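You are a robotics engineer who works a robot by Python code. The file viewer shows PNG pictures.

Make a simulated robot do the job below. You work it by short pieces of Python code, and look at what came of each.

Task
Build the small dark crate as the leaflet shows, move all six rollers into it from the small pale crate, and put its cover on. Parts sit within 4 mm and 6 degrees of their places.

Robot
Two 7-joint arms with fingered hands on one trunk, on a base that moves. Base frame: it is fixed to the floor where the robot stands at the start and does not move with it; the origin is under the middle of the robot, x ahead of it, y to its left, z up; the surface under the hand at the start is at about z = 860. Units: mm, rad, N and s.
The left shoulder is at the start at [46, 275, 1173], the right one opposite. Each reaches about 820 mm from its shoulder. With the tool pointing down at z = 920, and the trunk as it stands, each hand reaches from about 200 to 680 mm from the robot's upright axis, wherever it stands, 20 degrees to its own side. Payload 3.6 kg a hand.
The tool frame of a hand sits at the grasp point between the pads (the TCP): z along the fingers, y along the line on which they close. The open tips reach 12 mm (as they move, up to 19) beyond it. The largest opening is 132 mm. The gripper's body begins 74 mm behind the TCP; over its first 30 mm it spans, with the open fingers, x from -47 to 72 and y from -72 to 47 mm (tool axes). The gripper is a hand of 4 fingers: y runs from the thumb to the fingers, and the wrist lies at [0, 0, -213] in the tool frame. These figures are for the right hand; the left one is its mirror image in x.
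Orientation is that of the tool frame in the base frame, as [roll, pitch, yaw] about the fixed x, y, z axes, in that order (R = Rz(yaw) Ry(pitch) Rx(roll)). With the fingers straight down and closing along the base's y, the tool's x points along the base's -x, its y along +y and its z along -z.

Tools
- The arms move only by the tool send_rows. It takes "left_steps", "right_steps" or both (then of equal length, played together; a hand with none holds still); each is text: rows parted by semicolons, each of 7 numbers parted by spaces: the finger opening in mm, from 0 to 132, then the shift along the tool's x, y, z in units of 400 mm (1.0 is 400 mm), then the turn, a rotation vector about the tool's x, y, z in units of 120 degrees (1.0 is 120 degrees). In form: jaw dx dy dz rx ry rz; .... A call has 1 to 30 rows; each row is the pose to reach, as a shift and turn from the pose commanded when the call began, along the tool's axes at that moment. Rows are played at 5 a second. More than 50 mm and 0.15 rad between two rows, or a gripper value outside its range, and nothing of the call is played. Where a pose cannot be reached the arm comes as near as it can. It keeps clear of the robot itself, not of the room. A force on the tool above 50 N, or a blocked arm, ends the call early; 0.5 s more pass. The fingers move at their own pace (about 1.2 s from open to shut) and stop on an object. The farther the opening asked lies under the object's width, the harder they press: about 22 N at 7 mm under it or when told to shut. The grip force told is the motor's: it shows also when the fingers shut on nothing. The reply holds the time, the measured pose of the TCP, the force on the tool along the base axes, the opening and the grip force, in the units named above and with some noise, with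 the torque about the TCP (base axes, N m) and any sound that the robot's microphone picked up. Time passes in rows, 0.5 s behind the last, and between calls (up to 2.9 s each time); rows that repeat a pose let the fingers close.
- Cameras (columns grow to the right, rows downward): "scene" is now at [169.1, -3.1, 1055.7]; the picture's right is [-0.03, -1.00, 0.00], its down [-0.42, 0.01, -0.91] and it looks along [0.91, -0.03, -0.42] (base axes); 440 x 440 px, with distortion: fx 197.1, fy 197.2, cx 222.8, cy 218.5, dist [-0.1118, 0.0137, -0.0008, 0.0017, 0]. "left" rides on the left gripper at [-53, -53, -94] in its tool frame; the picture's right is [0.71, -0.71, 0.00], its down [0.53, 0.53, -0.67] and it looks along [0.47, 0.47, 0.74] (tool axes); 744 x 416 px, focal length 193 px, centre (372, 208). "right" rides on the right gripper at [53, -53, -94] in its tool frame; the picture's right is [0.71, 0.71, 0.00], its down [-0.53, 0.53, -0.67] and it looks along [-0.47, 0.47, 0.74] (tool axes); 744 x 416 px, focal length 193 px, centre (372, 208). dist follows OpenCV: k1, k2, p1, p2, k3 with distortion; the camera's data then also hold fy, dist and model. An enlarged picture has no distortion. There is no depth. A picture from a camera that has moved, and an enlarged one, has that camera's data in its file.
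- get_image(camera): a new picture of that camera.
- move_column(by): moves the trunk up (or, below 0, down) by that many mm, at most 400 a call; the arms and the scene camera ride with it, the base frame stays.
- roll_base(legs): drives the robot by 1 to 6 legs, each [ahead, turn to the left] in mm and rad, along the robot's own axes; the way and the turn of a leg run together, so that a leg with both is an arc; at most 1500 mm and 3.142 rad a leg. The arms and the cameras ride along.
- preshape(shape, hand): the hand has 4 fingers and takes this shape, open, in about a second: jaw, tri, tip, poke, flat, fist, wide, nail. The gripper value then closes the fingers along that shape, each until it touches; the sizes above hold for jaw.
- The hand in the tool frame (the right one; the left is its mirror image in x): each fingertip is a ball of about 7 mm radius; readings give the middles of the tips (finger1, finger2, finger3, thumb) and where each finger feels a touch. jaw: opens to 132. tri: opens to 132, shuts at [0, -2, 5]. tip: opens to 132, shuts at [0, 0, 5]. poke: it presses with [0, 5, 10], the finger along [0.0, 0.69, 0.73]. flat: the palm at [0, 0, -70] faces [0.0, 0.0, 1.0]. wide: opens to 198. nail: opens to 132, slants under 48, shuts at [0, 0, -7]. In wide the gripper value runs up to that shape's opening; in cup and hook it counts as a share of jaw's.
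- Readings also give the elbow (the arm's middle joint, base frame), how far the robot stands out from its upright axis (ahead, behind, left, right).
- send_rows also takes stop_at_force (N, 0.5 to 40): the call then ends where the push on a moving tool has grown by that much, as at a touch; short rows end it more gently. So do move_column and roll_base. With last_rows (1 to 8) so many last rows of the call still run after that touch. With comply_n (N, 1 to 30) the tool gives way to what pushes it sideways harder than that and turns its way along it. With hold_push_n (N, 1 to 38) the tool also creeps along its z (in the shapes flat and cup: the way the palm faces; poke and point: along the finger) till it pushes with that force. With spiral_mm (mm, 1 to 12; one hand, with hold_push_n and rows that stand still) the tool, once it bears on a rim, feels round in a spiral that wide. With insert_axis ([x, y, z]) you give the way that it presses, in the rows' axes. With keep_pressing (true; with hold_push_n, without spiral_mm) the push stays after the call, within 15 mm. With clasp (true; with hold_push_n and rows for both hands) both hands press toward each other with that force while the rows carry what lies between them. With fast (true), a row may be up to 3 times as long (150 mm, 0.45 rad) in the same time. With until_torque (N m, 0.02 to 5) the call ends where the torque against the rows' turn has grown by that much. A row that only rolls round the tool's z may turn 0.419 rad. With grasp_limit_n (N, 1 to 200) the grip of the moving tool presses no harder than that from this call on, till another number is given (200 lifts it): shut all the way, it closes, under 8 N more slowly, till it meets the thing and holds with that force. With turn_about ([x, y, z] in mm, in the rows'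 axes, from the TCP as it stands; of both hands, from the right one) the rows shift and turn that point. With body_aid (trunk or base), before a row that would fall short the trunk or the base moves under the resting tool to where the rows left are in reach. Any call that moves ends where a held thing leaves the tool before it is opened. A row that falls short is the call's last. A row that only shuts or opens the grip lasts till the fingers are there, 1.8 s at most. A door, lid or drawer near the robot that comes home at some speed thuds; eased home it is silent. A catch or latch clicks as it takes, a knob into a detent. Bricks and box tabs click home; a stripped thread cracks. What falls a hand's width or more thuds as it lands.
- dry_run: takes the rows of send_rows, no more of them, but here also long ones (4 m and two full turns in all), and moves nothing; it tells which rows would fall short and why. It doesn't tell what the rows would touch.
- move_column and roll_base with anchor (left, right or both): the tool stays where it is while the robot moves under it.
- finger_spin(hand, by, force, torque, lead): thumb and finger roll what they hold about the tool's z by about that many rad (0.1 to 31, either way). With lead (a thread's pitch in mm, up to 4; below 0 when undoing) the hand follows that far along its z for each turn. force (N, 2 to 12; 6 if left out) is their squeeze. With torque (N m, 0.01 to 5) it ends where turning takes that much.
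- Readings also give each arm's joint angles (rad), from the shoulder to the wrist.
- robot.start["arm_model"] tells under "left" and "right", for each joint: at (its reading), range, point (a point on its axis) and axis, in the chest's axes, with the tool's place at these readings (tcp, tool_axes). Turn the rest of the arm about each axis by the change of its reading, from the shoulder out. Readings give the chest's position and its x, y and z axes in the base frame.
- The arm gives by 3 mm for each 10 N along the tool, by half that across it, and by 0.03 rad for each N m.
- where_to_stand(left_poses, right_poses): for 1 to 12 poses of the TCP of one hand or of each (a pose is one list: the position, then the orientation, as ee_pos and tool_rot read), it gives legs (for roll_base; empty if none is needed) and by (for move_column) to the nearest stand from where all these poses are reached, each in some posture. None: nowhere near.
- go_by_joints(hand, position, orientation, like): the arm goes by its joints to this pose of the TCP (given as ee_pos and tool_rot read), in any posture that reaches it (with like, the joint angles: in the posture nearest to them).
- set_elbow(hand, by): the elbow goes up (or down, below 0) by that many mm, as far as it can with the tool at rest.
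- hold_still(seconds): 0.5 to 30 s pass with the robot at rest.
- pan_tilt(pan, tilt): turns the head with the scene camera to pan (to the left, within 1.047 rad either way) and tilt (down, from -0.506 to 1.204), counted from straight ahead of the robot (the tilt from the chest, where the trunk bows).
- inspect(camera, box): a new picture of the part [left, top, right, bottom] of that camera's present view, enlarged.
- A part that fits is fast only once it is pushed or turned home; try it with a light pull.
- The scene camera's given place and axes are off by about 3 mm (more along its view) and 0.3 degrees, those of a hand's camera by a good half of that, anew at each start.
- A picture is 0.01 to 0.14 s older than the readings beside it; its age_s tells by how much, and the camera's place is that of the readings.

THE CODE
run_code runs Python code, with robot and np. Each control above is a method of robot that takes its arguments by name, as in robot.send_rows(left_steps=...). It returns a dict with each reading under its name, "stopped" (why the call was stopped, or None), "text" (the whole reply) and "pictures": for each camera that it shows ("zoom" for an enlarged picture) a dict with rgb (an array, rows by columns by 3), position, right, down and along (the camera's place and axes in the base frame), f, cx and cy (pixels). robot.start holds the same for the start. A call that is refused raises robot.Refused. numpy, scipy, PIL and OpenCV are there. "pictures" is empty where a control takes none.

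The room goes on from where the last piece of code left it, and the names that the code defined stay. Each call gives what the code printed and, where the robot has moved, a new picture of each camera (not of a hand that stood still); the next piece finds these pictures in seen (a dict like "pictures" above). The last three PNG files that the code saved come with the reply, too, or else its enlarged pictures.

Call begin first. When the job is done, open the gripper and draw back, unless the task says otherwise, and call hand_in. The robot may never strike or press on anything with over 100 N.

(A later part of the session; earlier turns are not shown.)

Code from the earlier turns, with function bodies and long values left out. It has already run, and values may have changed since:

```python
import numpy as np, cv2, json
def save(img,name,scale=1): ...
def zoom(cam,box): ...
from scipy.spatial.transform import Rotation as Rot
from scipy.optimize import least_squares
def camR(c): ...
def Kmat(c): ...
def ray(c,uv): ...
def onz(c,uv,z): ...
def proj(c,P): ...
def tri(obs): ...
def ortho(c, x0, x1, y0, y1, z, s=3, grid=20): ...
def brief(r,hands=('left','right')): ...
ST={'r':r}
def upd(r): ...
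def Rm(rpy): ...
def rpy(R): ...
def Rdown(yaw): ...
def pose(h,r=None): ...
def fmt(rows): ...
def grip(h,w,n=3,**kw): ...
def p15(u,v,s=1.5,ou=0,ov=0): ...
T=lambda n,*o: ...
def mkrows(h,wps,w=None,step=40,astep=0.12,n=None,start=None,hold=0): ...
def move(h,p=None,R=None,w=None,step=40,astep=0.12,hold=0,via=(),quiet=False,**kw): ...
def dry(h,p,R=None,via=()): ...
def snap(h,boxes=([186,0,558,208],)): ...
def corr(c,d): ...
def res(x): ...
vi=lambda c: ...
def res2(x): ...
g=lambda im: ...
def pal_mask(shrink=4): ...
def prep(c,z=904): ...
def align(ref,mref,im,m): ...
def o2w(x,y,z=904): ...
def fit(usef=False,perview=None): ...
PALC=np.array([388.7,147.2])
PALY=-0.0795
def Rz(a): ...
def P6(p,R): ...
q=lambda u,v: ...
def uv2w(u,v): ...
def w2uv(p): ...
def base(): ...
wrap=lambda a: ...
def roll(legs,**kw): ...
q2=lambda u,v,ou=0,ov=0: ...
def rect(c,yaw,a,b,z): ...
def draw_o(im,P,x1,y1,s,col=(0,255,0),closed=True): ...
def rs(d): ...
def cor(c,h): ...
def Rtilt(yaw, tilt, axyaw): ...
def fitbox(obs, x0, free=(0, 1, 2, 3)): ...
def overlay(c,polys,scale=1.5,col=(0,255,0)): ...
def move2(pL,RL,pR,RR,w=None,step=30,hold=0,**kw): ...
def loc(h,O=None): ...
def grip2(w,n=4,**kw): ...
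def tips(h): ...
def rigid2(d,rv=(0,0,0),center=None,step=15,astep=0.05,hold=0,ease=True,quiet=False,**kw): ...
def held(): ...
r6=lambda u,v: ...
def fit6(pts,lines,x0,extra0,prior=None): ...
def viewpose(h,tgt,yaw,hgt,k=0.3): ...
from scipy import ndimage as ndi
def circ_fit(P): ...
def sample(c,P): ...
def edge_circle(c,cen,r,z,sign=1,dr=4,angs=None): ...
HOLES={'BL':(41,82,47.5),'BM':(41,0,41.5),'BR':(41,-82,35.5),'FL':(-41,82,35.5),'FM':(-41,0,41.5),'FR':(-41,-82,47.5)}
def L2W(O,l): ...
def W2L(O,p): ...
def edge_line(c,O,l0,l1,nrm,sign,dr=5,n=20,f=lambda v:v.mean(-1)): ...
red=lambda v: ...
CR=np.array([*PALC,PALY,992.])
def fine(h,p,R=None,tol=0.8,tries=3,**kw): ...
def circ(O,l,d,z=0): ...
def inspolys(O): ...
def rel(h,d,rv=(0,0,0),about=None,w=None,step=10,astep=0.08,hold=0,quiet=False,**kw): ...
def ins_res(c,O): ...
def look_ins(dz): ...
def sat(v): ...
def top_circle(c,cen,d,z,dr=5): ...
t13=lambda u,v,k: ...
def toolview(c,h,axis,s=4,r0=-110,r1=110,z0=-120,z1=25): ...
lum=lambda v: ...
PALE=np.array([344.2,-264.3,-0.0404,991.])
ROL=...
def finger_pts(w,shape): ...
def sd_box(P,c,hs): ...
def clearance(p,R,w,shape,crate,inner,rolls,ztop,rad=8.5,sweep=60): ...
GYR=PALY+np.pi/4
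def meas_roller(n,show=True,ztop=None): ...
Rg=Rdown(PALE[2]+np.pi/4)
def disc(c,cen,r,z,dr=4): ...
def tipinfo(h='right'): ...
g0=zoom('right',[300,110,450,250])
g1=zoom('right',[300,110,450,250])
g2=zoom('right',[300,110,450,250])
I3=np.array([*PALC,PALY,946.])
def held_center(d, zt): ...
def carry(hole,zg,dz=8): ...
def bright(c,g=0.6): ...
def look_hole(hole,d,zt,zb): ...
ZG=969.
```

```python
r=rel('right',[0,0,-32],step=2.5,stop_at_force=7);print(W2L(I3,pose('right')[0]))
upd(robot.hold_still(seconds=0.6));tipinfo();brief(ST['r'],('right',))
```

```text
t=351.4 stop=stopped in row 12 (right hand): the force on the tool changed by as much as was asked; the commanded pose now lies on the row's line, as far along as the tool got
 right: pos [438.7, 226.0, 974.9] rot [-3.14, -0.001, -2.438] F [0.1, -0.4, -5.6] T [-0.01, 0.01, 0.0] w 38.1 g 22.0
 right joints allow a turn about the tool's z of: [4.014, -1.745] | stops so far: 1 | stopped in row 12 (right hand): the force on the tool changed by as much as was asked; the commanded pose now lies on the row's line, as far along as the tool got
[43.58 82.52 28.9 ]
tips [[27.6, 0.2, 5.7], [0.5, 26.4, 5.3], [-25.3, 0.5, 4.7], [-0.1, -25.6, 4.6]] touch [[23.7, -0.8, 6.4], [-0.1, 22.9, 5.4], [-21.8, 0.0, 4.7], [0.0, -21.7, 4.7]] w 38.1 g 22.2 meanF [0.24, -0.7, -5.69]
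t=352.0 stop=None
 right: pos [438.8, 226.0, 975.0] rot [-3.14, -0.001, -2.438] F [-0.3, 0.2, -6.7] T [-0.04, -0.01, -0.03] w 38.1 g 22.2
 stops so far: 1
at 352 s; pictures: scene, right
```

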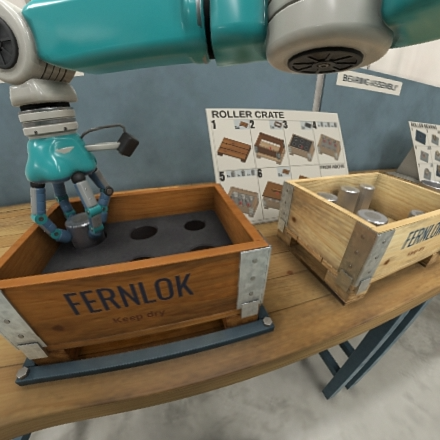

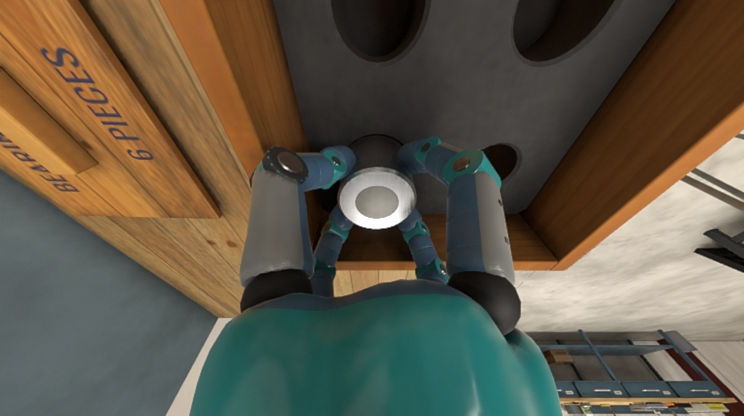

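```python
def release(d):
    f=ST['r'].get('right_mean force') or ST['r']['right_force']
    dz=min(3,max(0,-f[2]*0.3+0.3))
    r=rel('right',[0,0,-dz],step=1,hold=3,quiet=True);print('after unload',r['right_ee_pos'],r['right_mean force'])
    r=grip('right',d+7,3);print('open',r['right_width'],r['right_grasp_force'],r.get('right_touch'),r['right_mean force'])
    r=rel('right',[0,0,30],step=6,quiet=True);print(r['stopped'],r['right_force'])
    return r
release(45)
r=rel('right',[0,0,1075-pose('right')[0][2]],step=25,w=70)
```

```text
after unload [438.6, 225.6, 974.7] [0.08, 0.08, -1.28]
open 51.3 0.0 None [-0.17, -0.1, -0.53]
None [0.5, 1.1, 0.2]
t=358.6 stop=None
 right: pos [436.6, 225.9, 1075.2] rot [-3.14, 0.001, -2.438] F [-0.3, -0.4, -0.4] T [-0.05, 0.03, 0.0] w 69.2 g 0.1
 right joints allow a turn about the tool's z of: [4.014, -1.745] | stops so far: 1
at 359 s; pictures: scene, right
```

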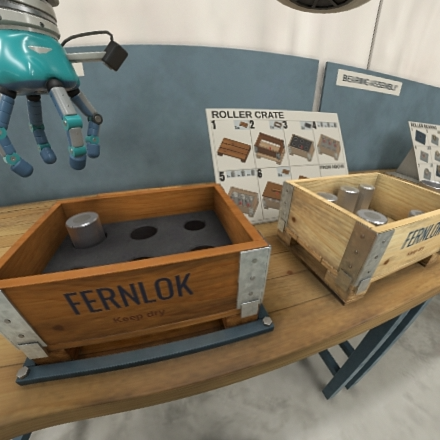

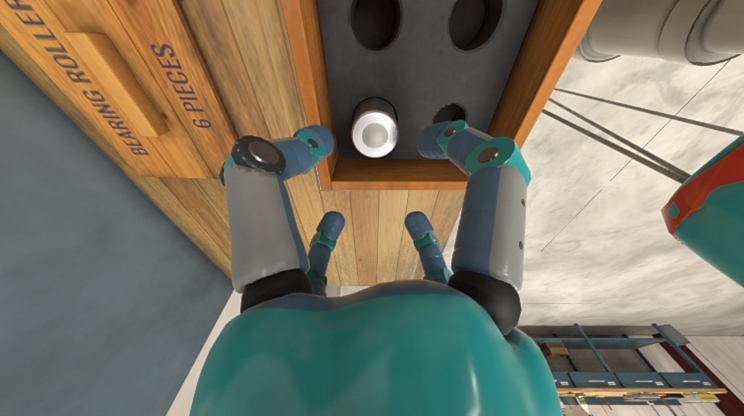

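```python
RTOP=975.5
ROL.pop('L1');ROL['M1'][:2]=[390,-181.8];ROL['M2'][:2]=[404.5,-265.3];ROL['S1'][:2]=[404.9,-326.2];ROL['S2'][:2]=[271.2,-289.9];ROL['L2'][:2]=[301.2,-191.7]
def meas_roller(n,show=True):
    x,y,d=ROL[n];upd(robot.hold_still(seconds=0.5))
    c0=cor(robot.get_image(camera='right')['pictures']['right'],'right');u,v=proj(c0,[x,y,RTOP])[0]
    c=cor(zoom('right',[u-90,max(0,v-50),u+90,max(0,v-50)+100]),'right')
    o=disc(c,(x,y),d*.282,RTOP);print(n,'disc',o[0],round(o[1],2),'nominal r',d*.282,'tcp',pose('right')[0])
    if show:
        O=np.array([o[0][0],o[0][1],0,RTOP]);O2=np.array([x,y,0,RTOP])
        save(overlay(c,[circ(O,(0,0),2*o[0][2]),circ(O2,(0,0),d-3)],1.5,[(0,255,0),(255,0,0)]),'a.png')
        save(overlay(c0,[rect(PALE,PALE[2],176,256,994)],1.5),'b.png')
    return o[0]
def hover(n,R,w,dz=45):
    x,y,d=ROL[n];p0=pose('right')[0];zt=max(1075,p0[2])
    r=move('right',[x,y,zt],R,w=w,via=[([p0[0],p0[1],zt],None)],quiet=True);assert r['stopped'] is None
    r=move('right',[x,y,RTOP+dz],R,step=20,hold=2);return meas_roller(n)
o=hover('M1',Rg,50)
```

```text
t=363.3 stop=None
 right: pos [391.8, -181.6, 1020.2] rot [-3.141, 0.006, -2.392] F [0.3, -0.6, -0.7] T [0.02, 0.02, 0.01] w 49.4 g 0.0
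 right joints allow a turn about the tool's z of: [4.363, -1.396] | stops so far: 1
M1 disc [ 387.94 -182.96   11.04] 0.14 nominal r 10.998 tcp [ 391.8 -181.7 1020.6]
at 364 s; pictures: scene, right, a.png, b.png
```

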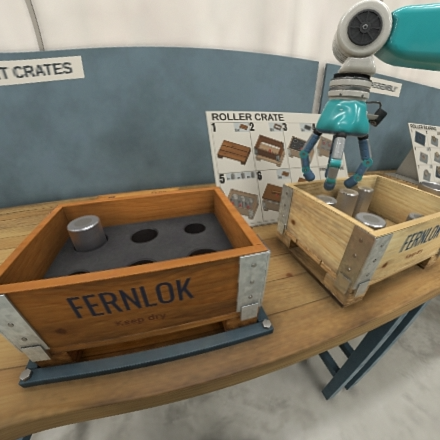

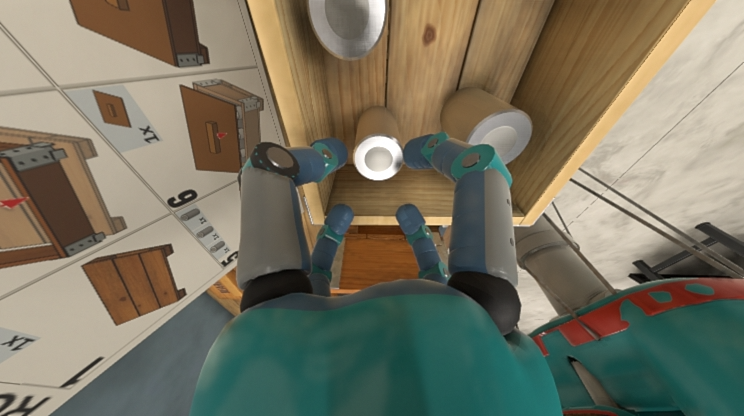

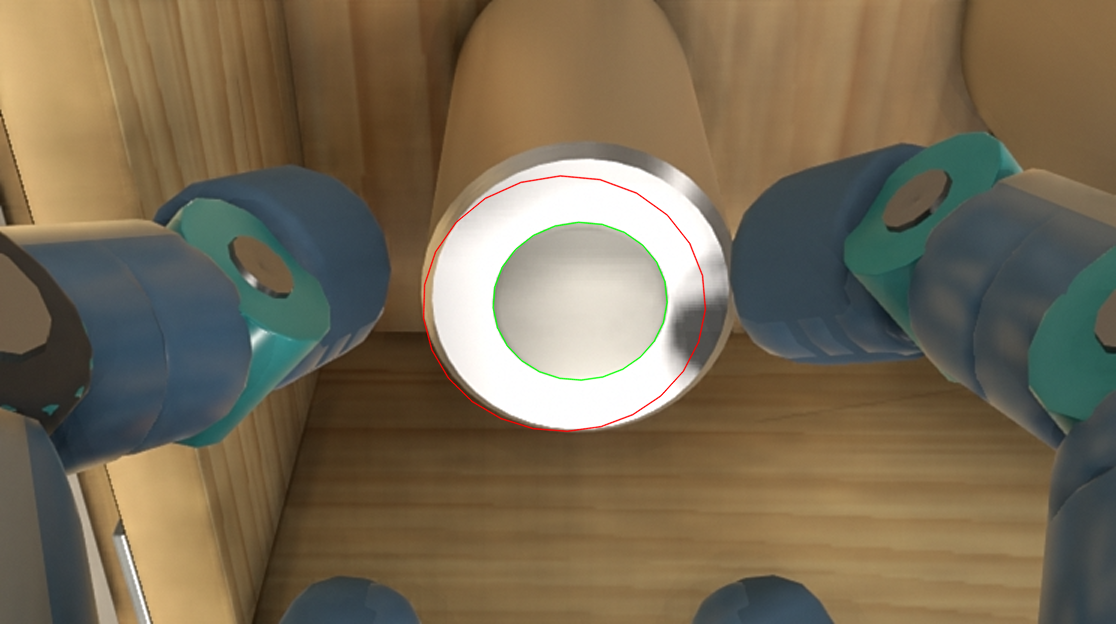

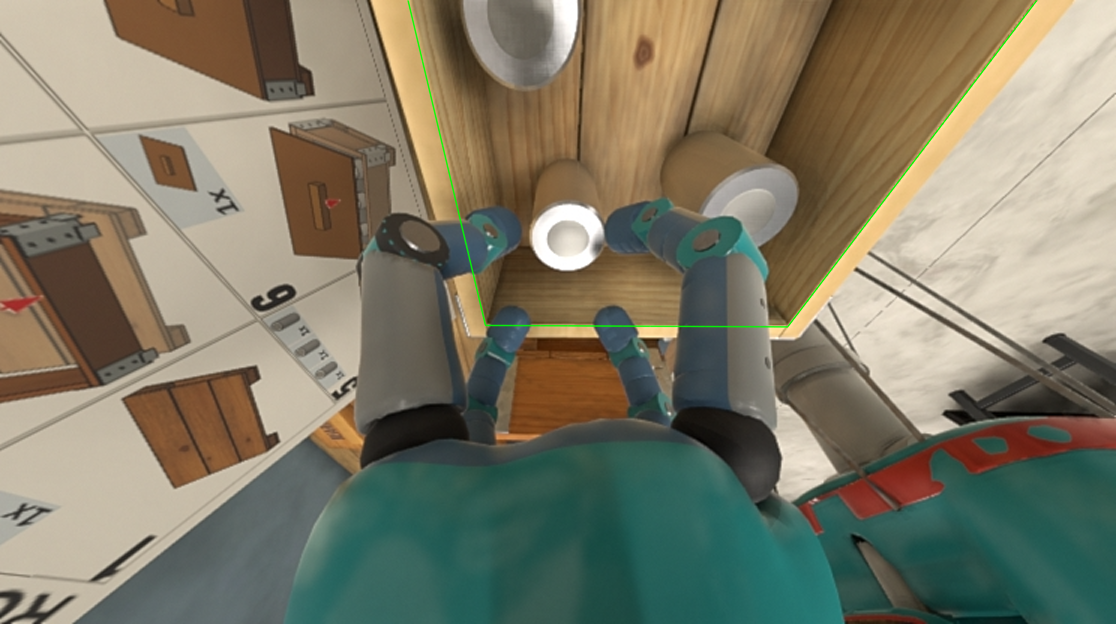

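```python
def pick_jaw(n,o,bias=(0,0),w=None,depth=6.5):
    d=ROL[n][2];p=pose('right')[0];dxy=np.array(o[:2])+[0.7,0.9]+np.array(bias)-p[:2]
    r=rel('right',[*dxy,-15],step=8,hold=1,quiet=True,w=w)
    r=rel('right',[0,0,RTOP-depth-pose('right')[0][2]],step=5,stop_at_force=4)
    if r['stopped'] is not None: return False
    grip('right',d+1,2);r=grip('right',d-22,4);brief(r,('right',));tipinfo()
    ST['zg']=pose('right')[0][2];return True
ok=pick_jaw('M1',o,(-0.5,-1.5))
if ok:
    r=rel('right',[0,0,12],step=3,hold=3);tipinfo()
```

```text
t=366.6 stop=None
 right: pos [389.1, -185.7, 969.7] rot [-3.141, 0.006, -2.392] F [-0.1, 0.2, 0.6] T [-0.02, -0.02, 0.02] w 49.4 g 0.1
 right joints allow a turn about the tool's z of: [4.538, -1.396] | stops so far: 1
t=369.1 stop=None
 right: pos [388.9, -185.6, 969.2] rot [3.141, 0.004, -2.394] F [-0.8, 0.4, -0.9] T [0.0, 0.01, -0.01] w 40.7 g 21.9
 right joints allow a turn about the tool's z of: [4.538, -1.396] | stops so far: 1
tips [[22.0, -0.3, 3.2], [0.7, 23.9, 4.0], [-24.8, 0.5, 4.0], [0.1, -23.5, 3.5]] touch [[19.2, 0.2, 3.7], [0.7, 20.0, 4.4], [-21.4, -0.4, 4.7], [-0.4, -19.5, 3.9]] w 40.7 g 21.9 meanF [-0.44, 0.44, -0.03]
t=370.6 stop=None
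 right: pos [389.1, -184.7, 979.6] rot [3.141, 0.005, -2.394] F [0.5, 0.0, -6.7] T [0.05, 0.02, -0.02] w 40.7 g 21.9
 right joints allow a turn about the tool's z of: [4.538, -1.396] | stops so far: 1
tips [[22.0, -0.3, 3.2], [0.7, 23.9, 4.0], [-24.8, 0.5, 4.0], [0.1, -23.5, 3.5]] touch [[18.9, -0.3, 3.5], [0.0, 19.6, 3.7], [-20.7, 0.0, 4.7], [-0.1, -19.4, 2.8]] w 40.7 g 21.9 meanF [-0.01, 0.21, -7.15]
at 371 s; pictures: scene, right
```

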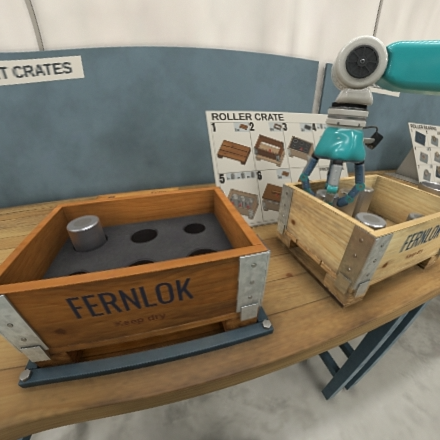

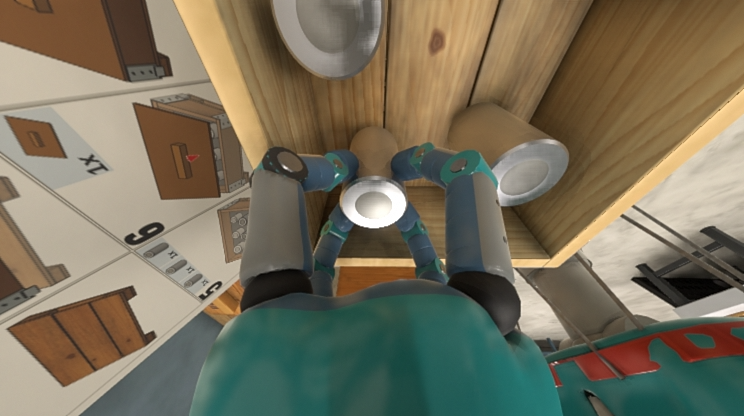

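```python
def arc_fit(c,cen,r,z,sign,dr=4,half=1.15,fixr=True):
    cp=np.array(c['position'])[:2]-cen[:2];a0=np.arctan2(cp[1],cp[0]);an=a0+np.linspace(-half,half,41)
    D=np.c_[np.cos(an),np.sin(an)];rr=np.arange(r+dr[0],r+dr[1],0.05)
    P=np.concatenate([np.array(cen[:2])+D[:,None]*rr[None,:,None],np.full((len(an),len(rr),1),z)],2)
    v=np.log(sample(c,P).mean(-1)+8);k=(ndi.gaussian_filter1d(v,5,axis=1,order=1)*sign).argmax(1);Q=np.array(cen[:2])+D*rr[k][:,None]
    s=least_squares(lambda x:np.linalg.norm(Q-x,axis=1)-r,np.array(cen[:2]),loss='cauchy',f_scale=.2)
    return s.x,float(np.median(np.abs(s.fun))),Q
def look_hole(hole,d):
    upd(robot.hold_still(seconds=0.5));p,R=pose('right');zg=ST['zg']
    zt=RTOP+0.5-zg;zbot=p[2]-(zg-902)
    o,c=held_center(d,zt);top=o[0][:2]
    c=cor(zoom('right',[320,95,430,157]),'right')
    hc,e1,Q1=arc_fit(c,L2W(I3,HOLES[hole][:2]),HOLES[hole][2]/2+2.2,946,1,dr=(-2.5,4),half=0.9)
    bc,e2,Q2=arc_fit(c,top,d/2,zbot+1.5,-1,dr=(-3,3),half=0.9)
    L=lambda v:W2L(I3,[*v,0])[:2]
    print('tcp',W2L(I3,p),'top',L(top),round(o[0][2],2),'foot',L(bc),round(e2,2),'hole',L(hc),round(e1,2),'need',L(hc)-L(bc))
    save(overlay(bright(c),[circ(np.r_[hc,0,946],(0,0),HOLES[hole][2]+4.4),circ(np.r_[bc,0,zbot+1.5],(0,0),d)],1.5,[(0,255,0),(255,255,0)]),'a.png')
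    return hc-bc
carry('BM',ST['zg'],dz=6)
need=look_hole('BM',39)
```

```text
t=378.5 stop=None
 right: pos [427.3, 142.4, 1019.5] rot [3.14, 0.005, -2.439] F [-0.1, 1.1, -6.6] T [0.01, -0.01, -0.01] w 40.8 g 22.1
 right joints allow a turn about the tool's z of: [4.014, -1.92] | stops so far: 1
tcp [38.96 -1.71 73.5 ] top [41.28 -1.36] 11.1 foot [40.82 -1.9 ] 0.06 hole [41.15 -1.55] 0.03 need [0.34 0.35]
at 379 s; pictures: scene, right, a.png
```

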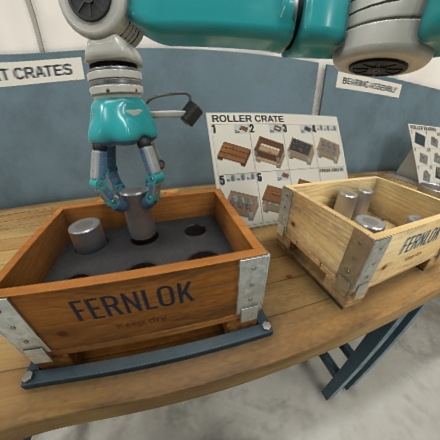

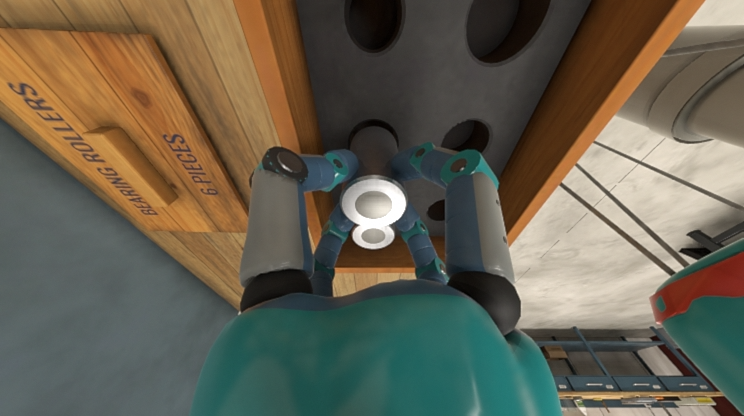

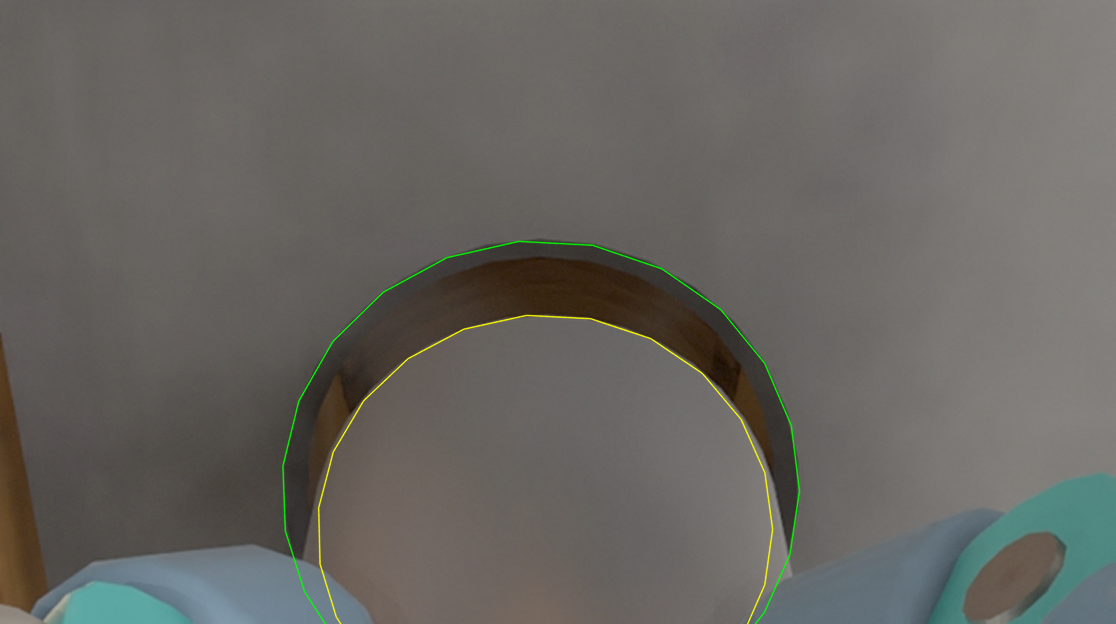

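```python
def insert(d,need):
    if np.linalg.norm(need)>0.4: rel('right',[*need,0],hold=1,quiet=True)
    zf=ST['zg']+6
    r=rel('right',[0,0,-20],step=2.5,stop_at_force=4)
    if r['stopped'] is not None: return False
    r=rel('right',[0,0,zf-7-pose('right')[0][2]],step=2.5,stop_at_force=5)
    upd(robot.hold_still(seconds=0.5));print('z above grasp',pose('right')[0][2]-ST['zg'],ST['r']['right_mean force'])
    if r['stopped'] is None or abs(pose('right')[0][2]-zf)>3: return False
    release(d);r=rel('right',[0,0,1075-pose('right')[0][2]],step=25,w=70);return True
print(insert(39,need));ROL.pop('M1')
```

```text
t=381.7 stop=stopped in row 7 (right hand): the force on the tool changed by as much as was asked; the commanded pose now lies on the row's line, as far along as the tool got
 right: pos [429.5, 143.7, 1007.7] rot [3.14, 0.005, -2.439] F [0.0, -0.3, -7.6] T [-0.03, 0.02, 0.02] w 40.9 g 22.4
 right joints allow a turn about the tool's z of: [4.189, -1.92] | stops so far: 1 | stopped in row 7 (right hand): the force on the tool changed by as much as was asked; the commanded pose now lies on the row's line, as far along as the tool got
False
at 382 s; pictures: scene, right
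```

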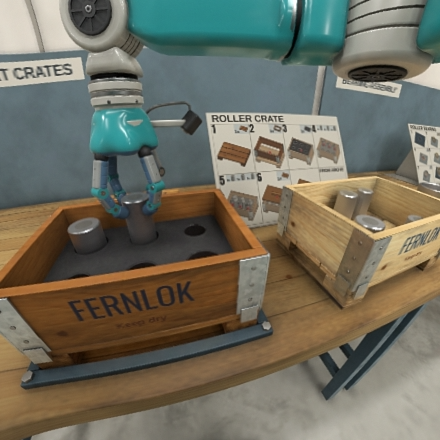

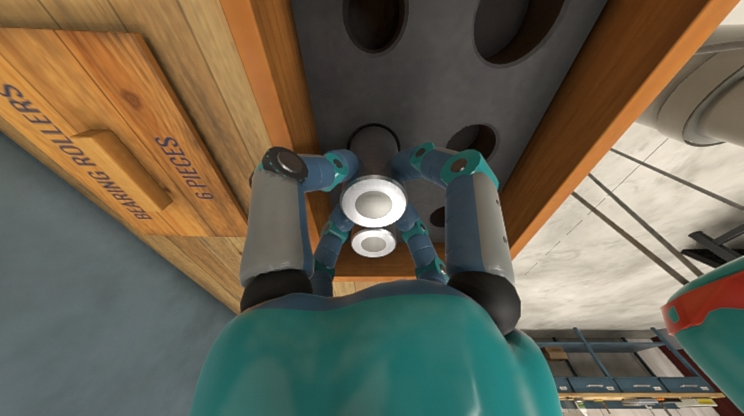

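```python
save(bright(zoom('right',[320,100,430,162]))['rgb'],'a.png',1.5)
r=rel('right',[0,0,-14],step=2,stop_at_force=5)
```

```text
t=383.6 stop=None
 right: pos [427.3, 142.6, 993.1] rot [3.14, 0.005, -2.439] F [0.4, 0.0, -7.1] T [0.02, 0.0, 0.02] w 40.9 g 21.9
 right joints allow a turn about the tool's z of: [4.014, -1.92] | stops so far: 1
at 384 s; pictures: scene, right, a.png
```

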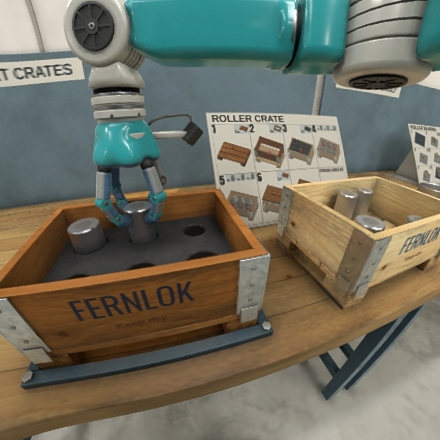

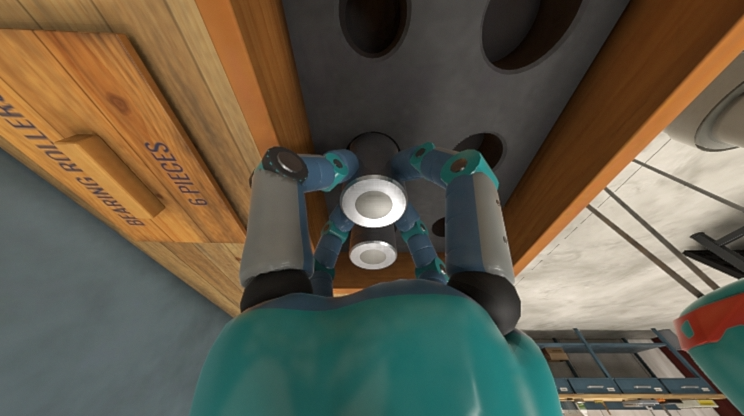

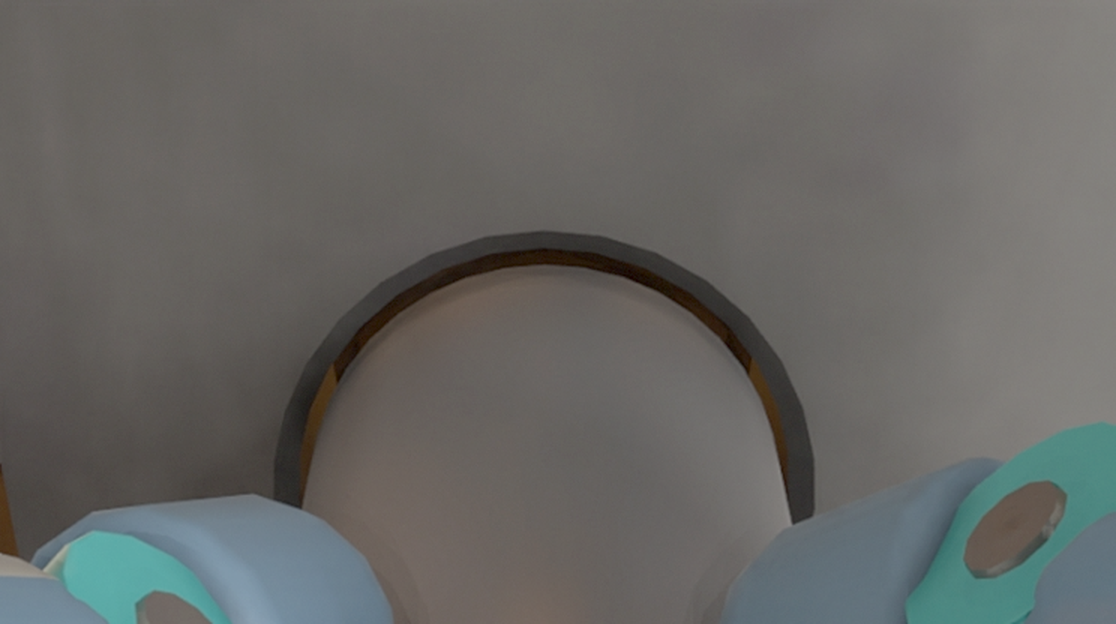

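```python
def insert(d,need=None):
    W=9.4*(d/45)**2
    if need is not None and np.linalg.norm(need)>0.5: rel('right',[*need,0],hold=1,quiet=True)
    zf=ST['zg']+6
    for k in range(5):
        r=rel('right',[0,0,zf-6-pose('right')[0][2]],step=2.5,stop_at_force=4.5,quiet=True)
        upd(robot.hold_still(seconds=0.5));z=pose('right')[0][2];F=np.array(ST['r']['right_mean force'])
        print('stop' if r['stopped'] else 'no stop','z above grasp',round(z-ST['zg'],1),F,'W',round(W,1))
        if r['stopped'] is not None and abs(z-zf)<3:
            release(d);r=rel('right',[0,0,1075-pose('right')[0][2]],step=25,w=70);return True
        if r['stopped'] is None or np.linalg.norm(F[:2])>3 or F[2]>-W+3: return False
    return False
print(insert(39))
```

```text
stop z above grasp 5.6 [-0.29 -0.38 -4.76] W 7.1
after unload [428.3, 143.6, 974.6] [-0.05, -0.14, -1.38]
open 44.6 0.1 [None, [0.4, 19.3, 3.6], [-20.6, 0.7, 4.6], None] [0.29, 0.04, -0.55]
None [-0.1, 0.8, 0.6]
t=393.3 stop=None
 right: pos [427.2, 143.0, 1074.5] rot [3.14, 0.006, -2.439] F [-0.2, 0.6, 0.1] T [-0.03, 0.0, -0.02] w 69.6 g 0.2
 right joints allow a turn about the tool's z of: [4.014, -1.92] | stops so far: 1
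True
at 393 s; pictures: scene, right
```

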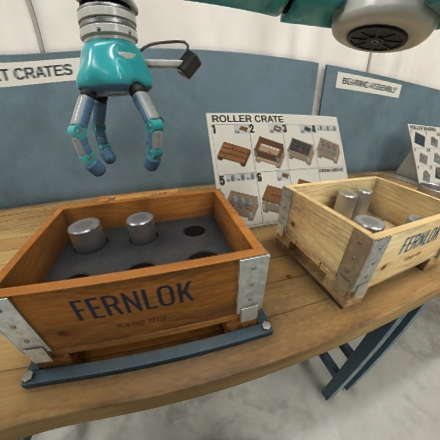

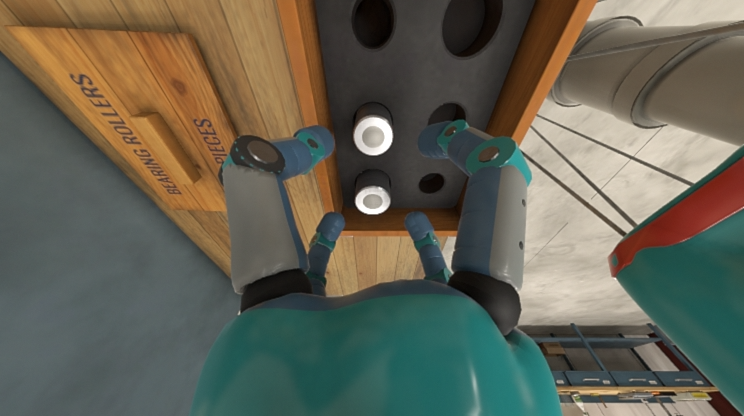

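```python
PALE[3]=994.;INN=(88,128)
def plan_shift(n,yaws0=np.arange(-0.5,0.51,0.1),lift=8):
    x,y,d=ROL[n];oth=[v for k,v in ROL.items() if k!=n];z=RTOP-6.5
    cl=lambda p,yaw,w,sh,sw=40:min(clearance(np.array(p),Rdown(PALE[2]+yaw),w,sh,PALE,INN,oth,RTOP,sweep=sw))
    g=sorted([(cl([x,y,z],a,d+11,'tip'),round(a,2)) for a in yaws0],reverse=True);print('grasp',g[:4]);a0=g[0][1]
    res=[]
    for lx in np.arange(-40,41,8):
        for ly in np.arange(-80,81,10):
            p=L2W(PALE,(lx,ly));p[2]=z
            cj=cl(p,np.pi/4,d+14,'jaw',0)
            if cj<4: continue
            for a in a0+np.arange(-0.6,0.61,0.2):
                ct=cl(p,a,d+11,'tip',0)
                if ct<3: continue
                cp=min(cl(np.array([x,y,z])*(1-t)+p*t+[0,0,lift],a0*(1-t)+a*t,d,'tip',0) for t in np.linspace(0,1,6))
                cr=min([np.linalg.norm((np.array([x,y])*(1-t)+p[:2]*t)-o[:2])-d/2-o[2]/2 for t in np.linspace(0,1,8) for o in oth]+[99])
                res.append((min(cj,ct,cp,cr),lx,ly,round(a,2),cj,ct,cp,round(cr,1)))
    res.sort(reverse=True)
    for r_ in res[:6]: print([round(float(v),2) for v in r_])
    return a0,res
a0,res_=plan_shift('S2')
```

```text
grasp [(np.float64(7.6), np.float64(-0.0)), (np.float64(2.9), np.float64(0.1)), (np.float64(2.9), np.float64(-0.1)), (np.float64(-1.8), np.float64(0.2))]
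[4.4, -40.0, -50.0, 0.2, 4.4, 5.0, 6.9, 63.7]
[3.9, -40.0, -30.0, 0.0, 4.4, 3.9, 6.0, 61.4]
[3.6, -40.0, -70.0, 0.4, 4.4, 3.6, 7.5, 63.7]
[3.6, -40.0, -70.0, -0.4, 4.4, 3.6, 5.7, 63.7]
[3.5, -40.0, -60.0, -0.4, 4.4, 3.6, 3.5, 63.7]
[3.1, -40.0, -10.0, -0.2, 4.4, 3.1, 5.4, 42.0]
at 393 s; pictures: none, as the robot has not moved
```

```python
x,y,d=ROL['S2'];Rt=Rdown(PALE[2])
move('right',[x+20,y,1100],Rt,quiet=True)
upd(robot.preshape(shape='tip',hand='right'));grip('right',46,3)
o=hover('S2',Rt,46,dz=42);tipinfo()
```

```text
t=402.3 stop=None
 right: pos [274.0, -291.4, 1015.1] rot [-3.137, -0.005, 3.101] F [-0.2, 0.2, -1.1] T [-0.01, 0.01, -0.03] w 46.0 g 0.1
 right joints allow a turn about the tool's z of: [3.84, -2.094] | stops so far: 1
S2 disc [ 273.1  -289.69    9.09] 0.33 nominal r 9.306 tcp [ 274.  -291.6 1015.4]
tips [[94.3, 0.3, -8.0], [0.6, 30.1, 5.7], [-90.3, 0.3, -4.5], [-0.1, -29.7, 5.2]] touch None w 46.0 g 0.1 meanF [0.03, 0.32, -0.24]
at 403 s; pictures: scene, right, a.png, b.png
```

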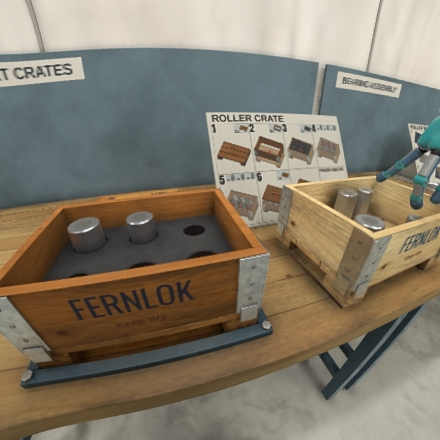

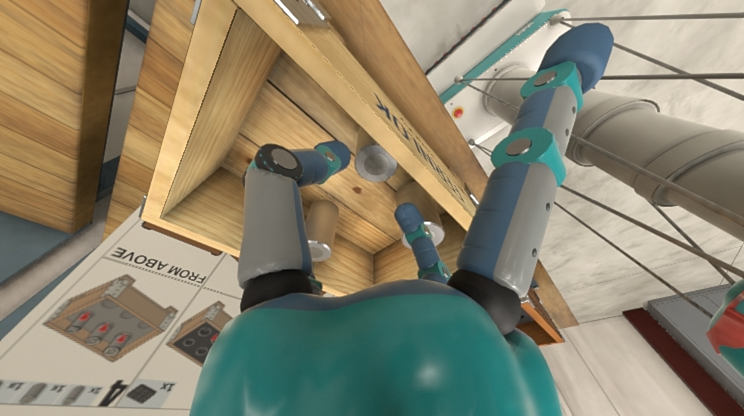

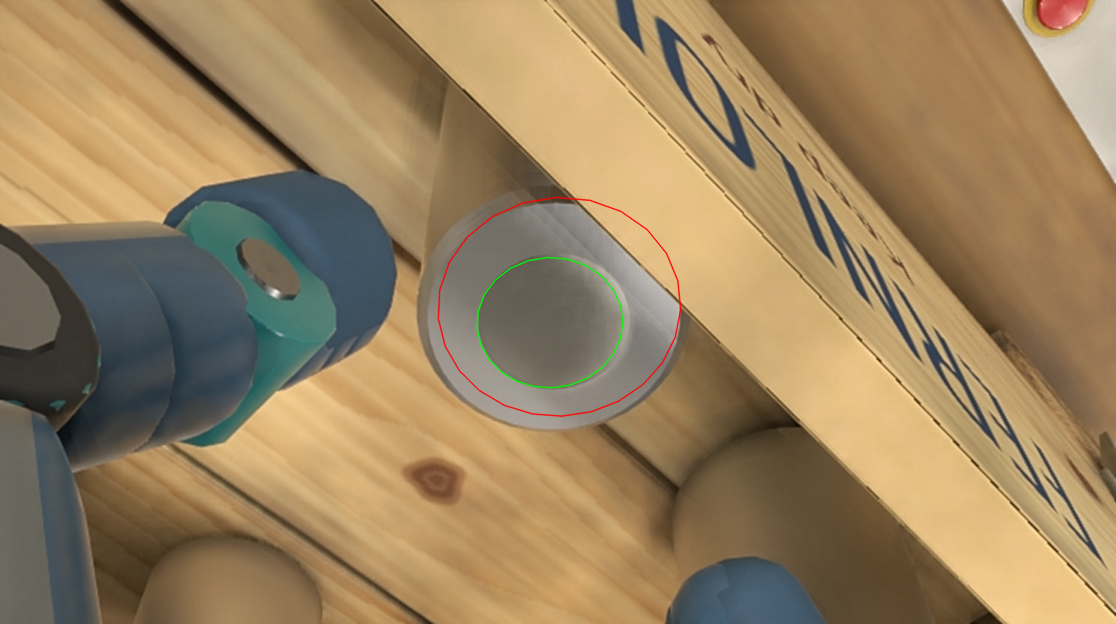

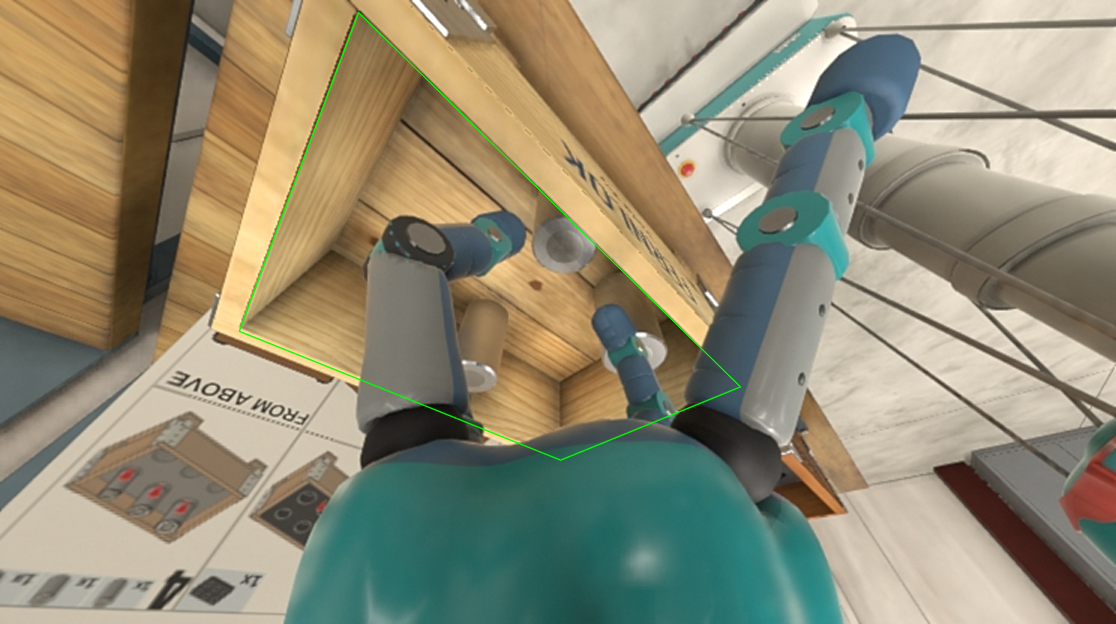

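```python
CAMERR=np.array([-0.1,-1.2,0])
def pick(n,o,bias=(0,0),w=None,depth=6.5):
    d=ROL[n][2];p,R=pose('right');dxy=np.array(o[:2])-(R@CAMERR)[:2]+np.array(bias)-p[:2]
    r=rel('right',[*dxy,-12],step=8,hold=1,quiet=True,w=w)
    r=rel('right',[0,0,RTOP-depth-pose('right')[0][2]],step=5,stop_at_force=4)
    if r['stopped'] is not None: return False
    grip('right',d+1,2);r=grip('right',d-22,4);brief(r,('right',));tipinfo()
    ST['zg']=pose('right')[0][2];return True
ok=pick('S2',o,(0.2,0))
save(zoom('right',[290,110,460,250])['rgb'],'a.png',1.5)
```

```text
t=405.6 stop=None
 right: pos [271.1, -287.4, 967.5] rot [-3.137, -0.005, 3.101] F [1.0, -0.3, -0.3] T [-0.02, -0.03, 0.03] w 46.0 g 0.1
 right joints allow a turn about the tool's z of: [3.84, -2.094] | stops so far: 1
t=409.1 stop=None
 right: pos [272.2, -288.0, 967.7] rot [-3.137, -0.005, 3.101] F [0.7, -0.7, 0.7] T [-0.01, 0.01, 0.05] w 30.5 g 21.6
 right joints allow a turn about the tool's z of: [3.84, -2.094] | stops so far: 1
tips [[77.8, 0.0, 3.2], [0.0, 19.9, 5.5], [-75.9, -0.3, 2.5], [0.3, -20.5, 4.0]] touch [None, [0.5, 16.7, 4.5], None, [0.2, -17.3, 3.5]] w 30.5 g 21.6 meanF [0.13, -0.66, 0.04]
at 409 s; pictures: scene, right, a.png
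```

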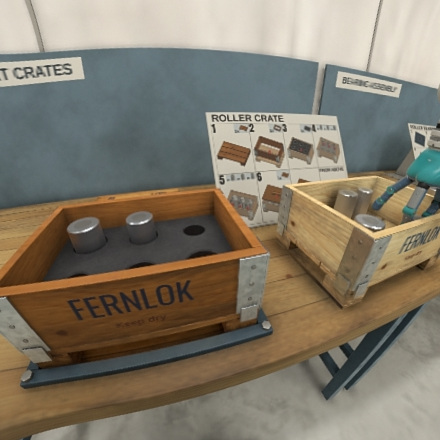

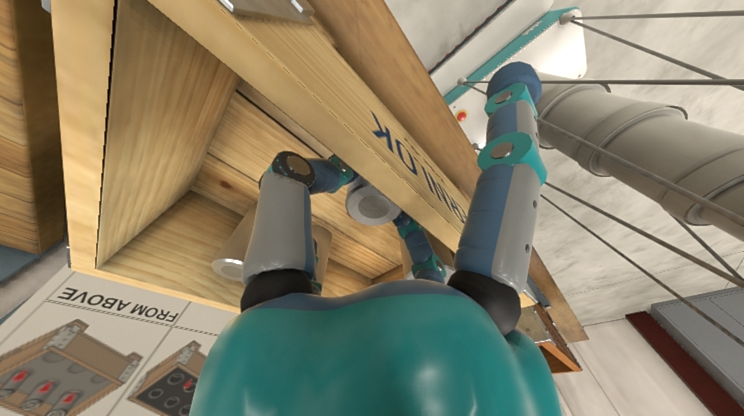

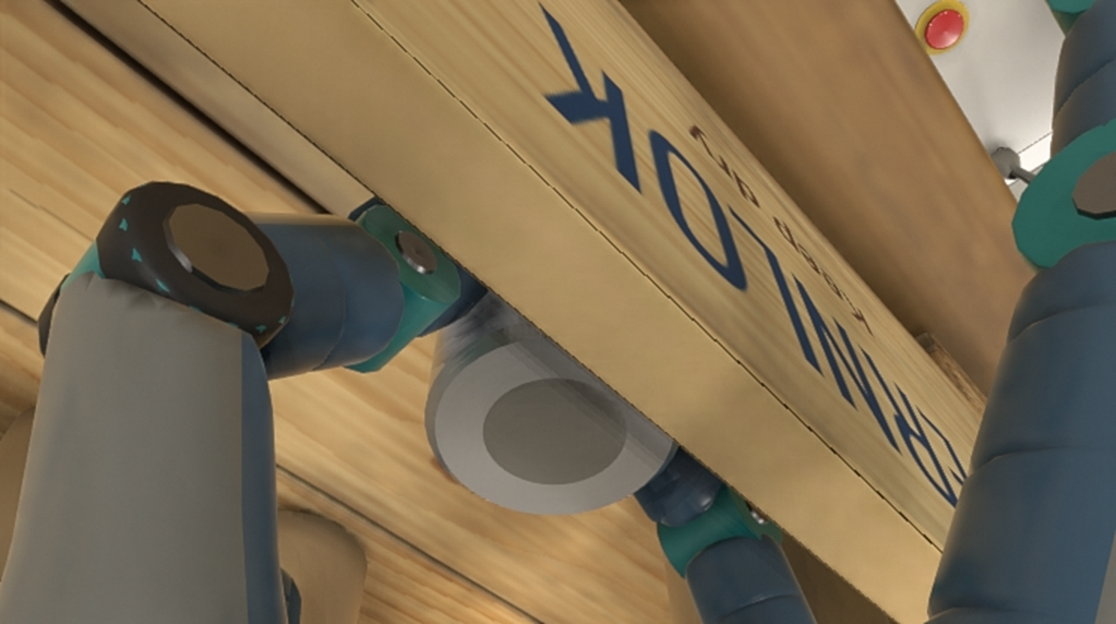

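```python
def finger_pts(w,shape):
    rt=w/2+6.5
    f=np.array([[rt,5],[rt+12.3,-7],[48+(rt-22.5)*.667,-35],[37,-78]])
    sides=[np.linspace([96,-8],[37,-78],4),np.linspace([86,-1],[37,-78],4),np.linspace([74,5],[37,-78],4)]
    out=[]
    for k,d in enumerate(([1,0],[0,1],[-1,0],[0,-1])):
        for g in (sides if (shape=='tip' and k%2==0) else [f]):
            q=np.concatenate([np.linspace(g[i],g[i+1],6) for i in range(3)])
            out.append(np.c_[q[:,0]*d[0],q[:,0]*d[1],q[:,1]])
    return np.concatenate(out)
def plan_put(n,yaws):
    x,y,d=ROL[n];oth=[v for k,v in ROL.items() if k!=n];z=RTOP-7.5
    cl=lambda p,yaw,w,sh,sw=0:min(clearance(np.array(p),Rdown(PALE[2]+yaw),w,sh,PALE,INN,oth,RTOP,sweep=sw))
    res=[]
    for lx in np.arange(-36,37,6):
        for ly in np.arange(-60,61,6):
            p=L2W(PALE,(lx,ly));p[2]=z
            cj=cl(p,np.pi/4,d+14,'jaw')
            if cj<6: continue
            cr=min([np.linalg.norm((np.array([x,y])*(1-t)+p[:2]*t)-o[:2])-d/2-o[2]/2 for t in np.linspace(0,1,8) for o in oth]+[99])
            for a in yaws:
                ct=cl(p,a,d+11,'tip')
                if ct>3: res.append((min(cj,ct,cr),lx,ly,round(a,2),cj,ct,round(cr,1)))
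    res.sort(reverse=True)
    for r_ in res[:6]: print([round(float(v),2) for v in r_])
    return res
res_=plan_put('S2',np.arange(-1.5,1.7,0.15))
r=rel('right',Rz(PALE[2])@[1.5,0,12],step=3,hold=3);tipinfo()
save(zoom('right',[290,110,460,250])['rgb'],'a.png',1.5)
```

```text
[17.2, -12.0, -12.0, 1.05, 17.2, 19.7, 37.5]
[15.9, -12.0, -12.0, 1.2, 17.2, 15.9, 37.5]
[15.1, -12.0, -18.0, 1.05, 15.1, 17.8, 38.9]
[15.0, -12.0, -6.0, 1.05, 15.0, 17.8, 36.7]
[14.9, -18.0, -6.0, 1.2, 15.1, 14.9, 42.6]
[14.9, -18.0, -12.0, 1.2, 20.9, 14.9, 43.4]
t=411.4 stop=None
 right: pos [273.4, -287.7, 978.9] rot [-3.137, -0.005, 3.101] F [-0.1, -0.5, -4.7] T [0.0, 0.02, -0.01] w 30.5 g 22.2
 right joints allow a turn about the tool's z of: [3.84, -2.094] | stops so far: 1
tips [[77.8, 0.0, 3.2], [0.0, 19.9, 5.5], [-75.9, -0.3, 2.5], [0.3, -20.5, 4.0]] touch [None, [0.3, 16.5, 3.9], None, [0.2, -17.4, 4.0]] w 30.5 g 22.2 meanF [-0.12, 0.21, -5.14]
at 411 s; pictures: scene, right, a.png
```

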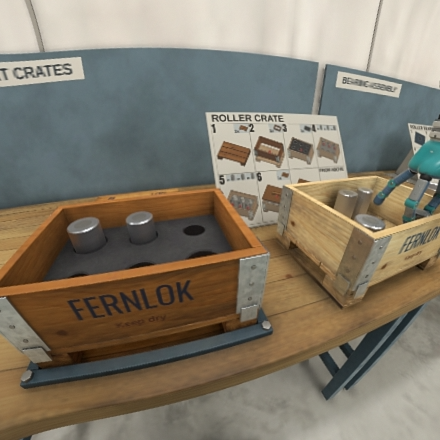

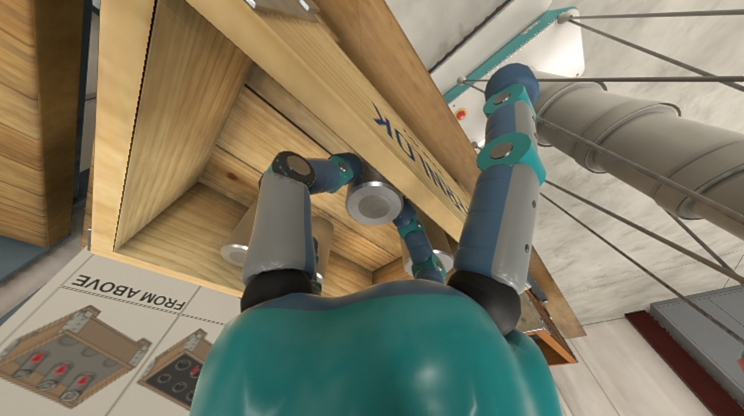

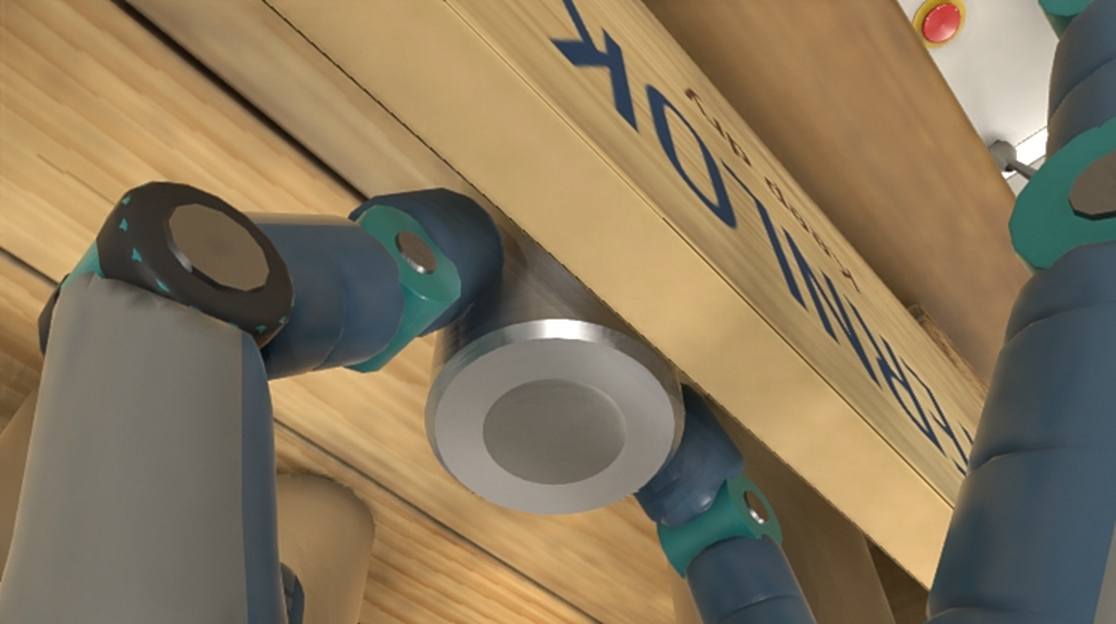

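```python
def shift_to(n,lx,ly,a,inward):
    d=ROL[n][2];p0=pose('right')[0]
    r=rel('right',Rz(PALE[2])@[inward*8,0,1020-p0[2]],step=8,quiet=True);assert r['stopped'] is None
    tg=L2W(PALE,(lx,ly));tg[2]=1020
    Rn=Rot.from_euler('z',a).as_matrix()@pose('right')[1]
    r=move('right',tg,Rn,step=8,astep=0.07,hold=2);assert r['stopped'] is None
    r=rel('right',[0,0,ST['zg']+8-pose('right')[0][2]],step=6,stop_at_force=4,quiet=True);assert r['stopped'] is None,r['text']
    r=rel('right',[0,0,-13],step=1.5,stop_at_force=3.5);upd(robot.hold_still(seconds=0.5));tipinfo();print('z over grasp',pose('right')[0][2]-ST['zg'])
    ROL[n][:2]=list(pose('right')[0][:2])
shift_to('S2',-12,-12,1.05,1)
save(zoom('right',[290,110,460,250])['rgb'],'a.png',1.5)
```

```text
t=416.6 stop=None
 right: pos [330.1, -275.0, 1019.5] rot [-3.136, -0.005, -2.134] F [0.2, 0.2, -6.0] T [0.02, -0.01, 0.02] w 30.1 g 21.5
 right joints allow a turn about the tool's z of: [4.887, -1.047] | stops so far: 1
t=420.7 stop=stopped in row 8 (right hand): the force on the tool changed by as much as was asked; the commanded pose now lies on the row's line, as far along as the tool got
 right: pos [330.2, -276.4, 967.3] rot [-3.135, -0.005, -2.137] F [-0.1, -1.3, -3.6] T [0.0, -0.01, 0.03] w 30.0 g 21.1
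 right joints allow a turn about the tool's z of: [4.887, -1.047] | stops so far: 1 | stopped in row 8 (right hand): the force on the tool changed by as much as was asked; the commanded pose now lies on the row's line, as far along as the tool got
tips [[75.2, -0.3, 3.2], [0.0, 19.5, 4.4], [-75.1, -0.5, 3.8], [0.1, -19.8, 5.4]] touch [None, [-0.4, 15.7, 3.7], None, [0.1, -17.6, 5.5]] w 30.0 g 22.3 meanF [-0.13, -0.72, -3.4]
z over grasp -0.40000000000009095
at 421 s; pictures: scene, right, a.png
```

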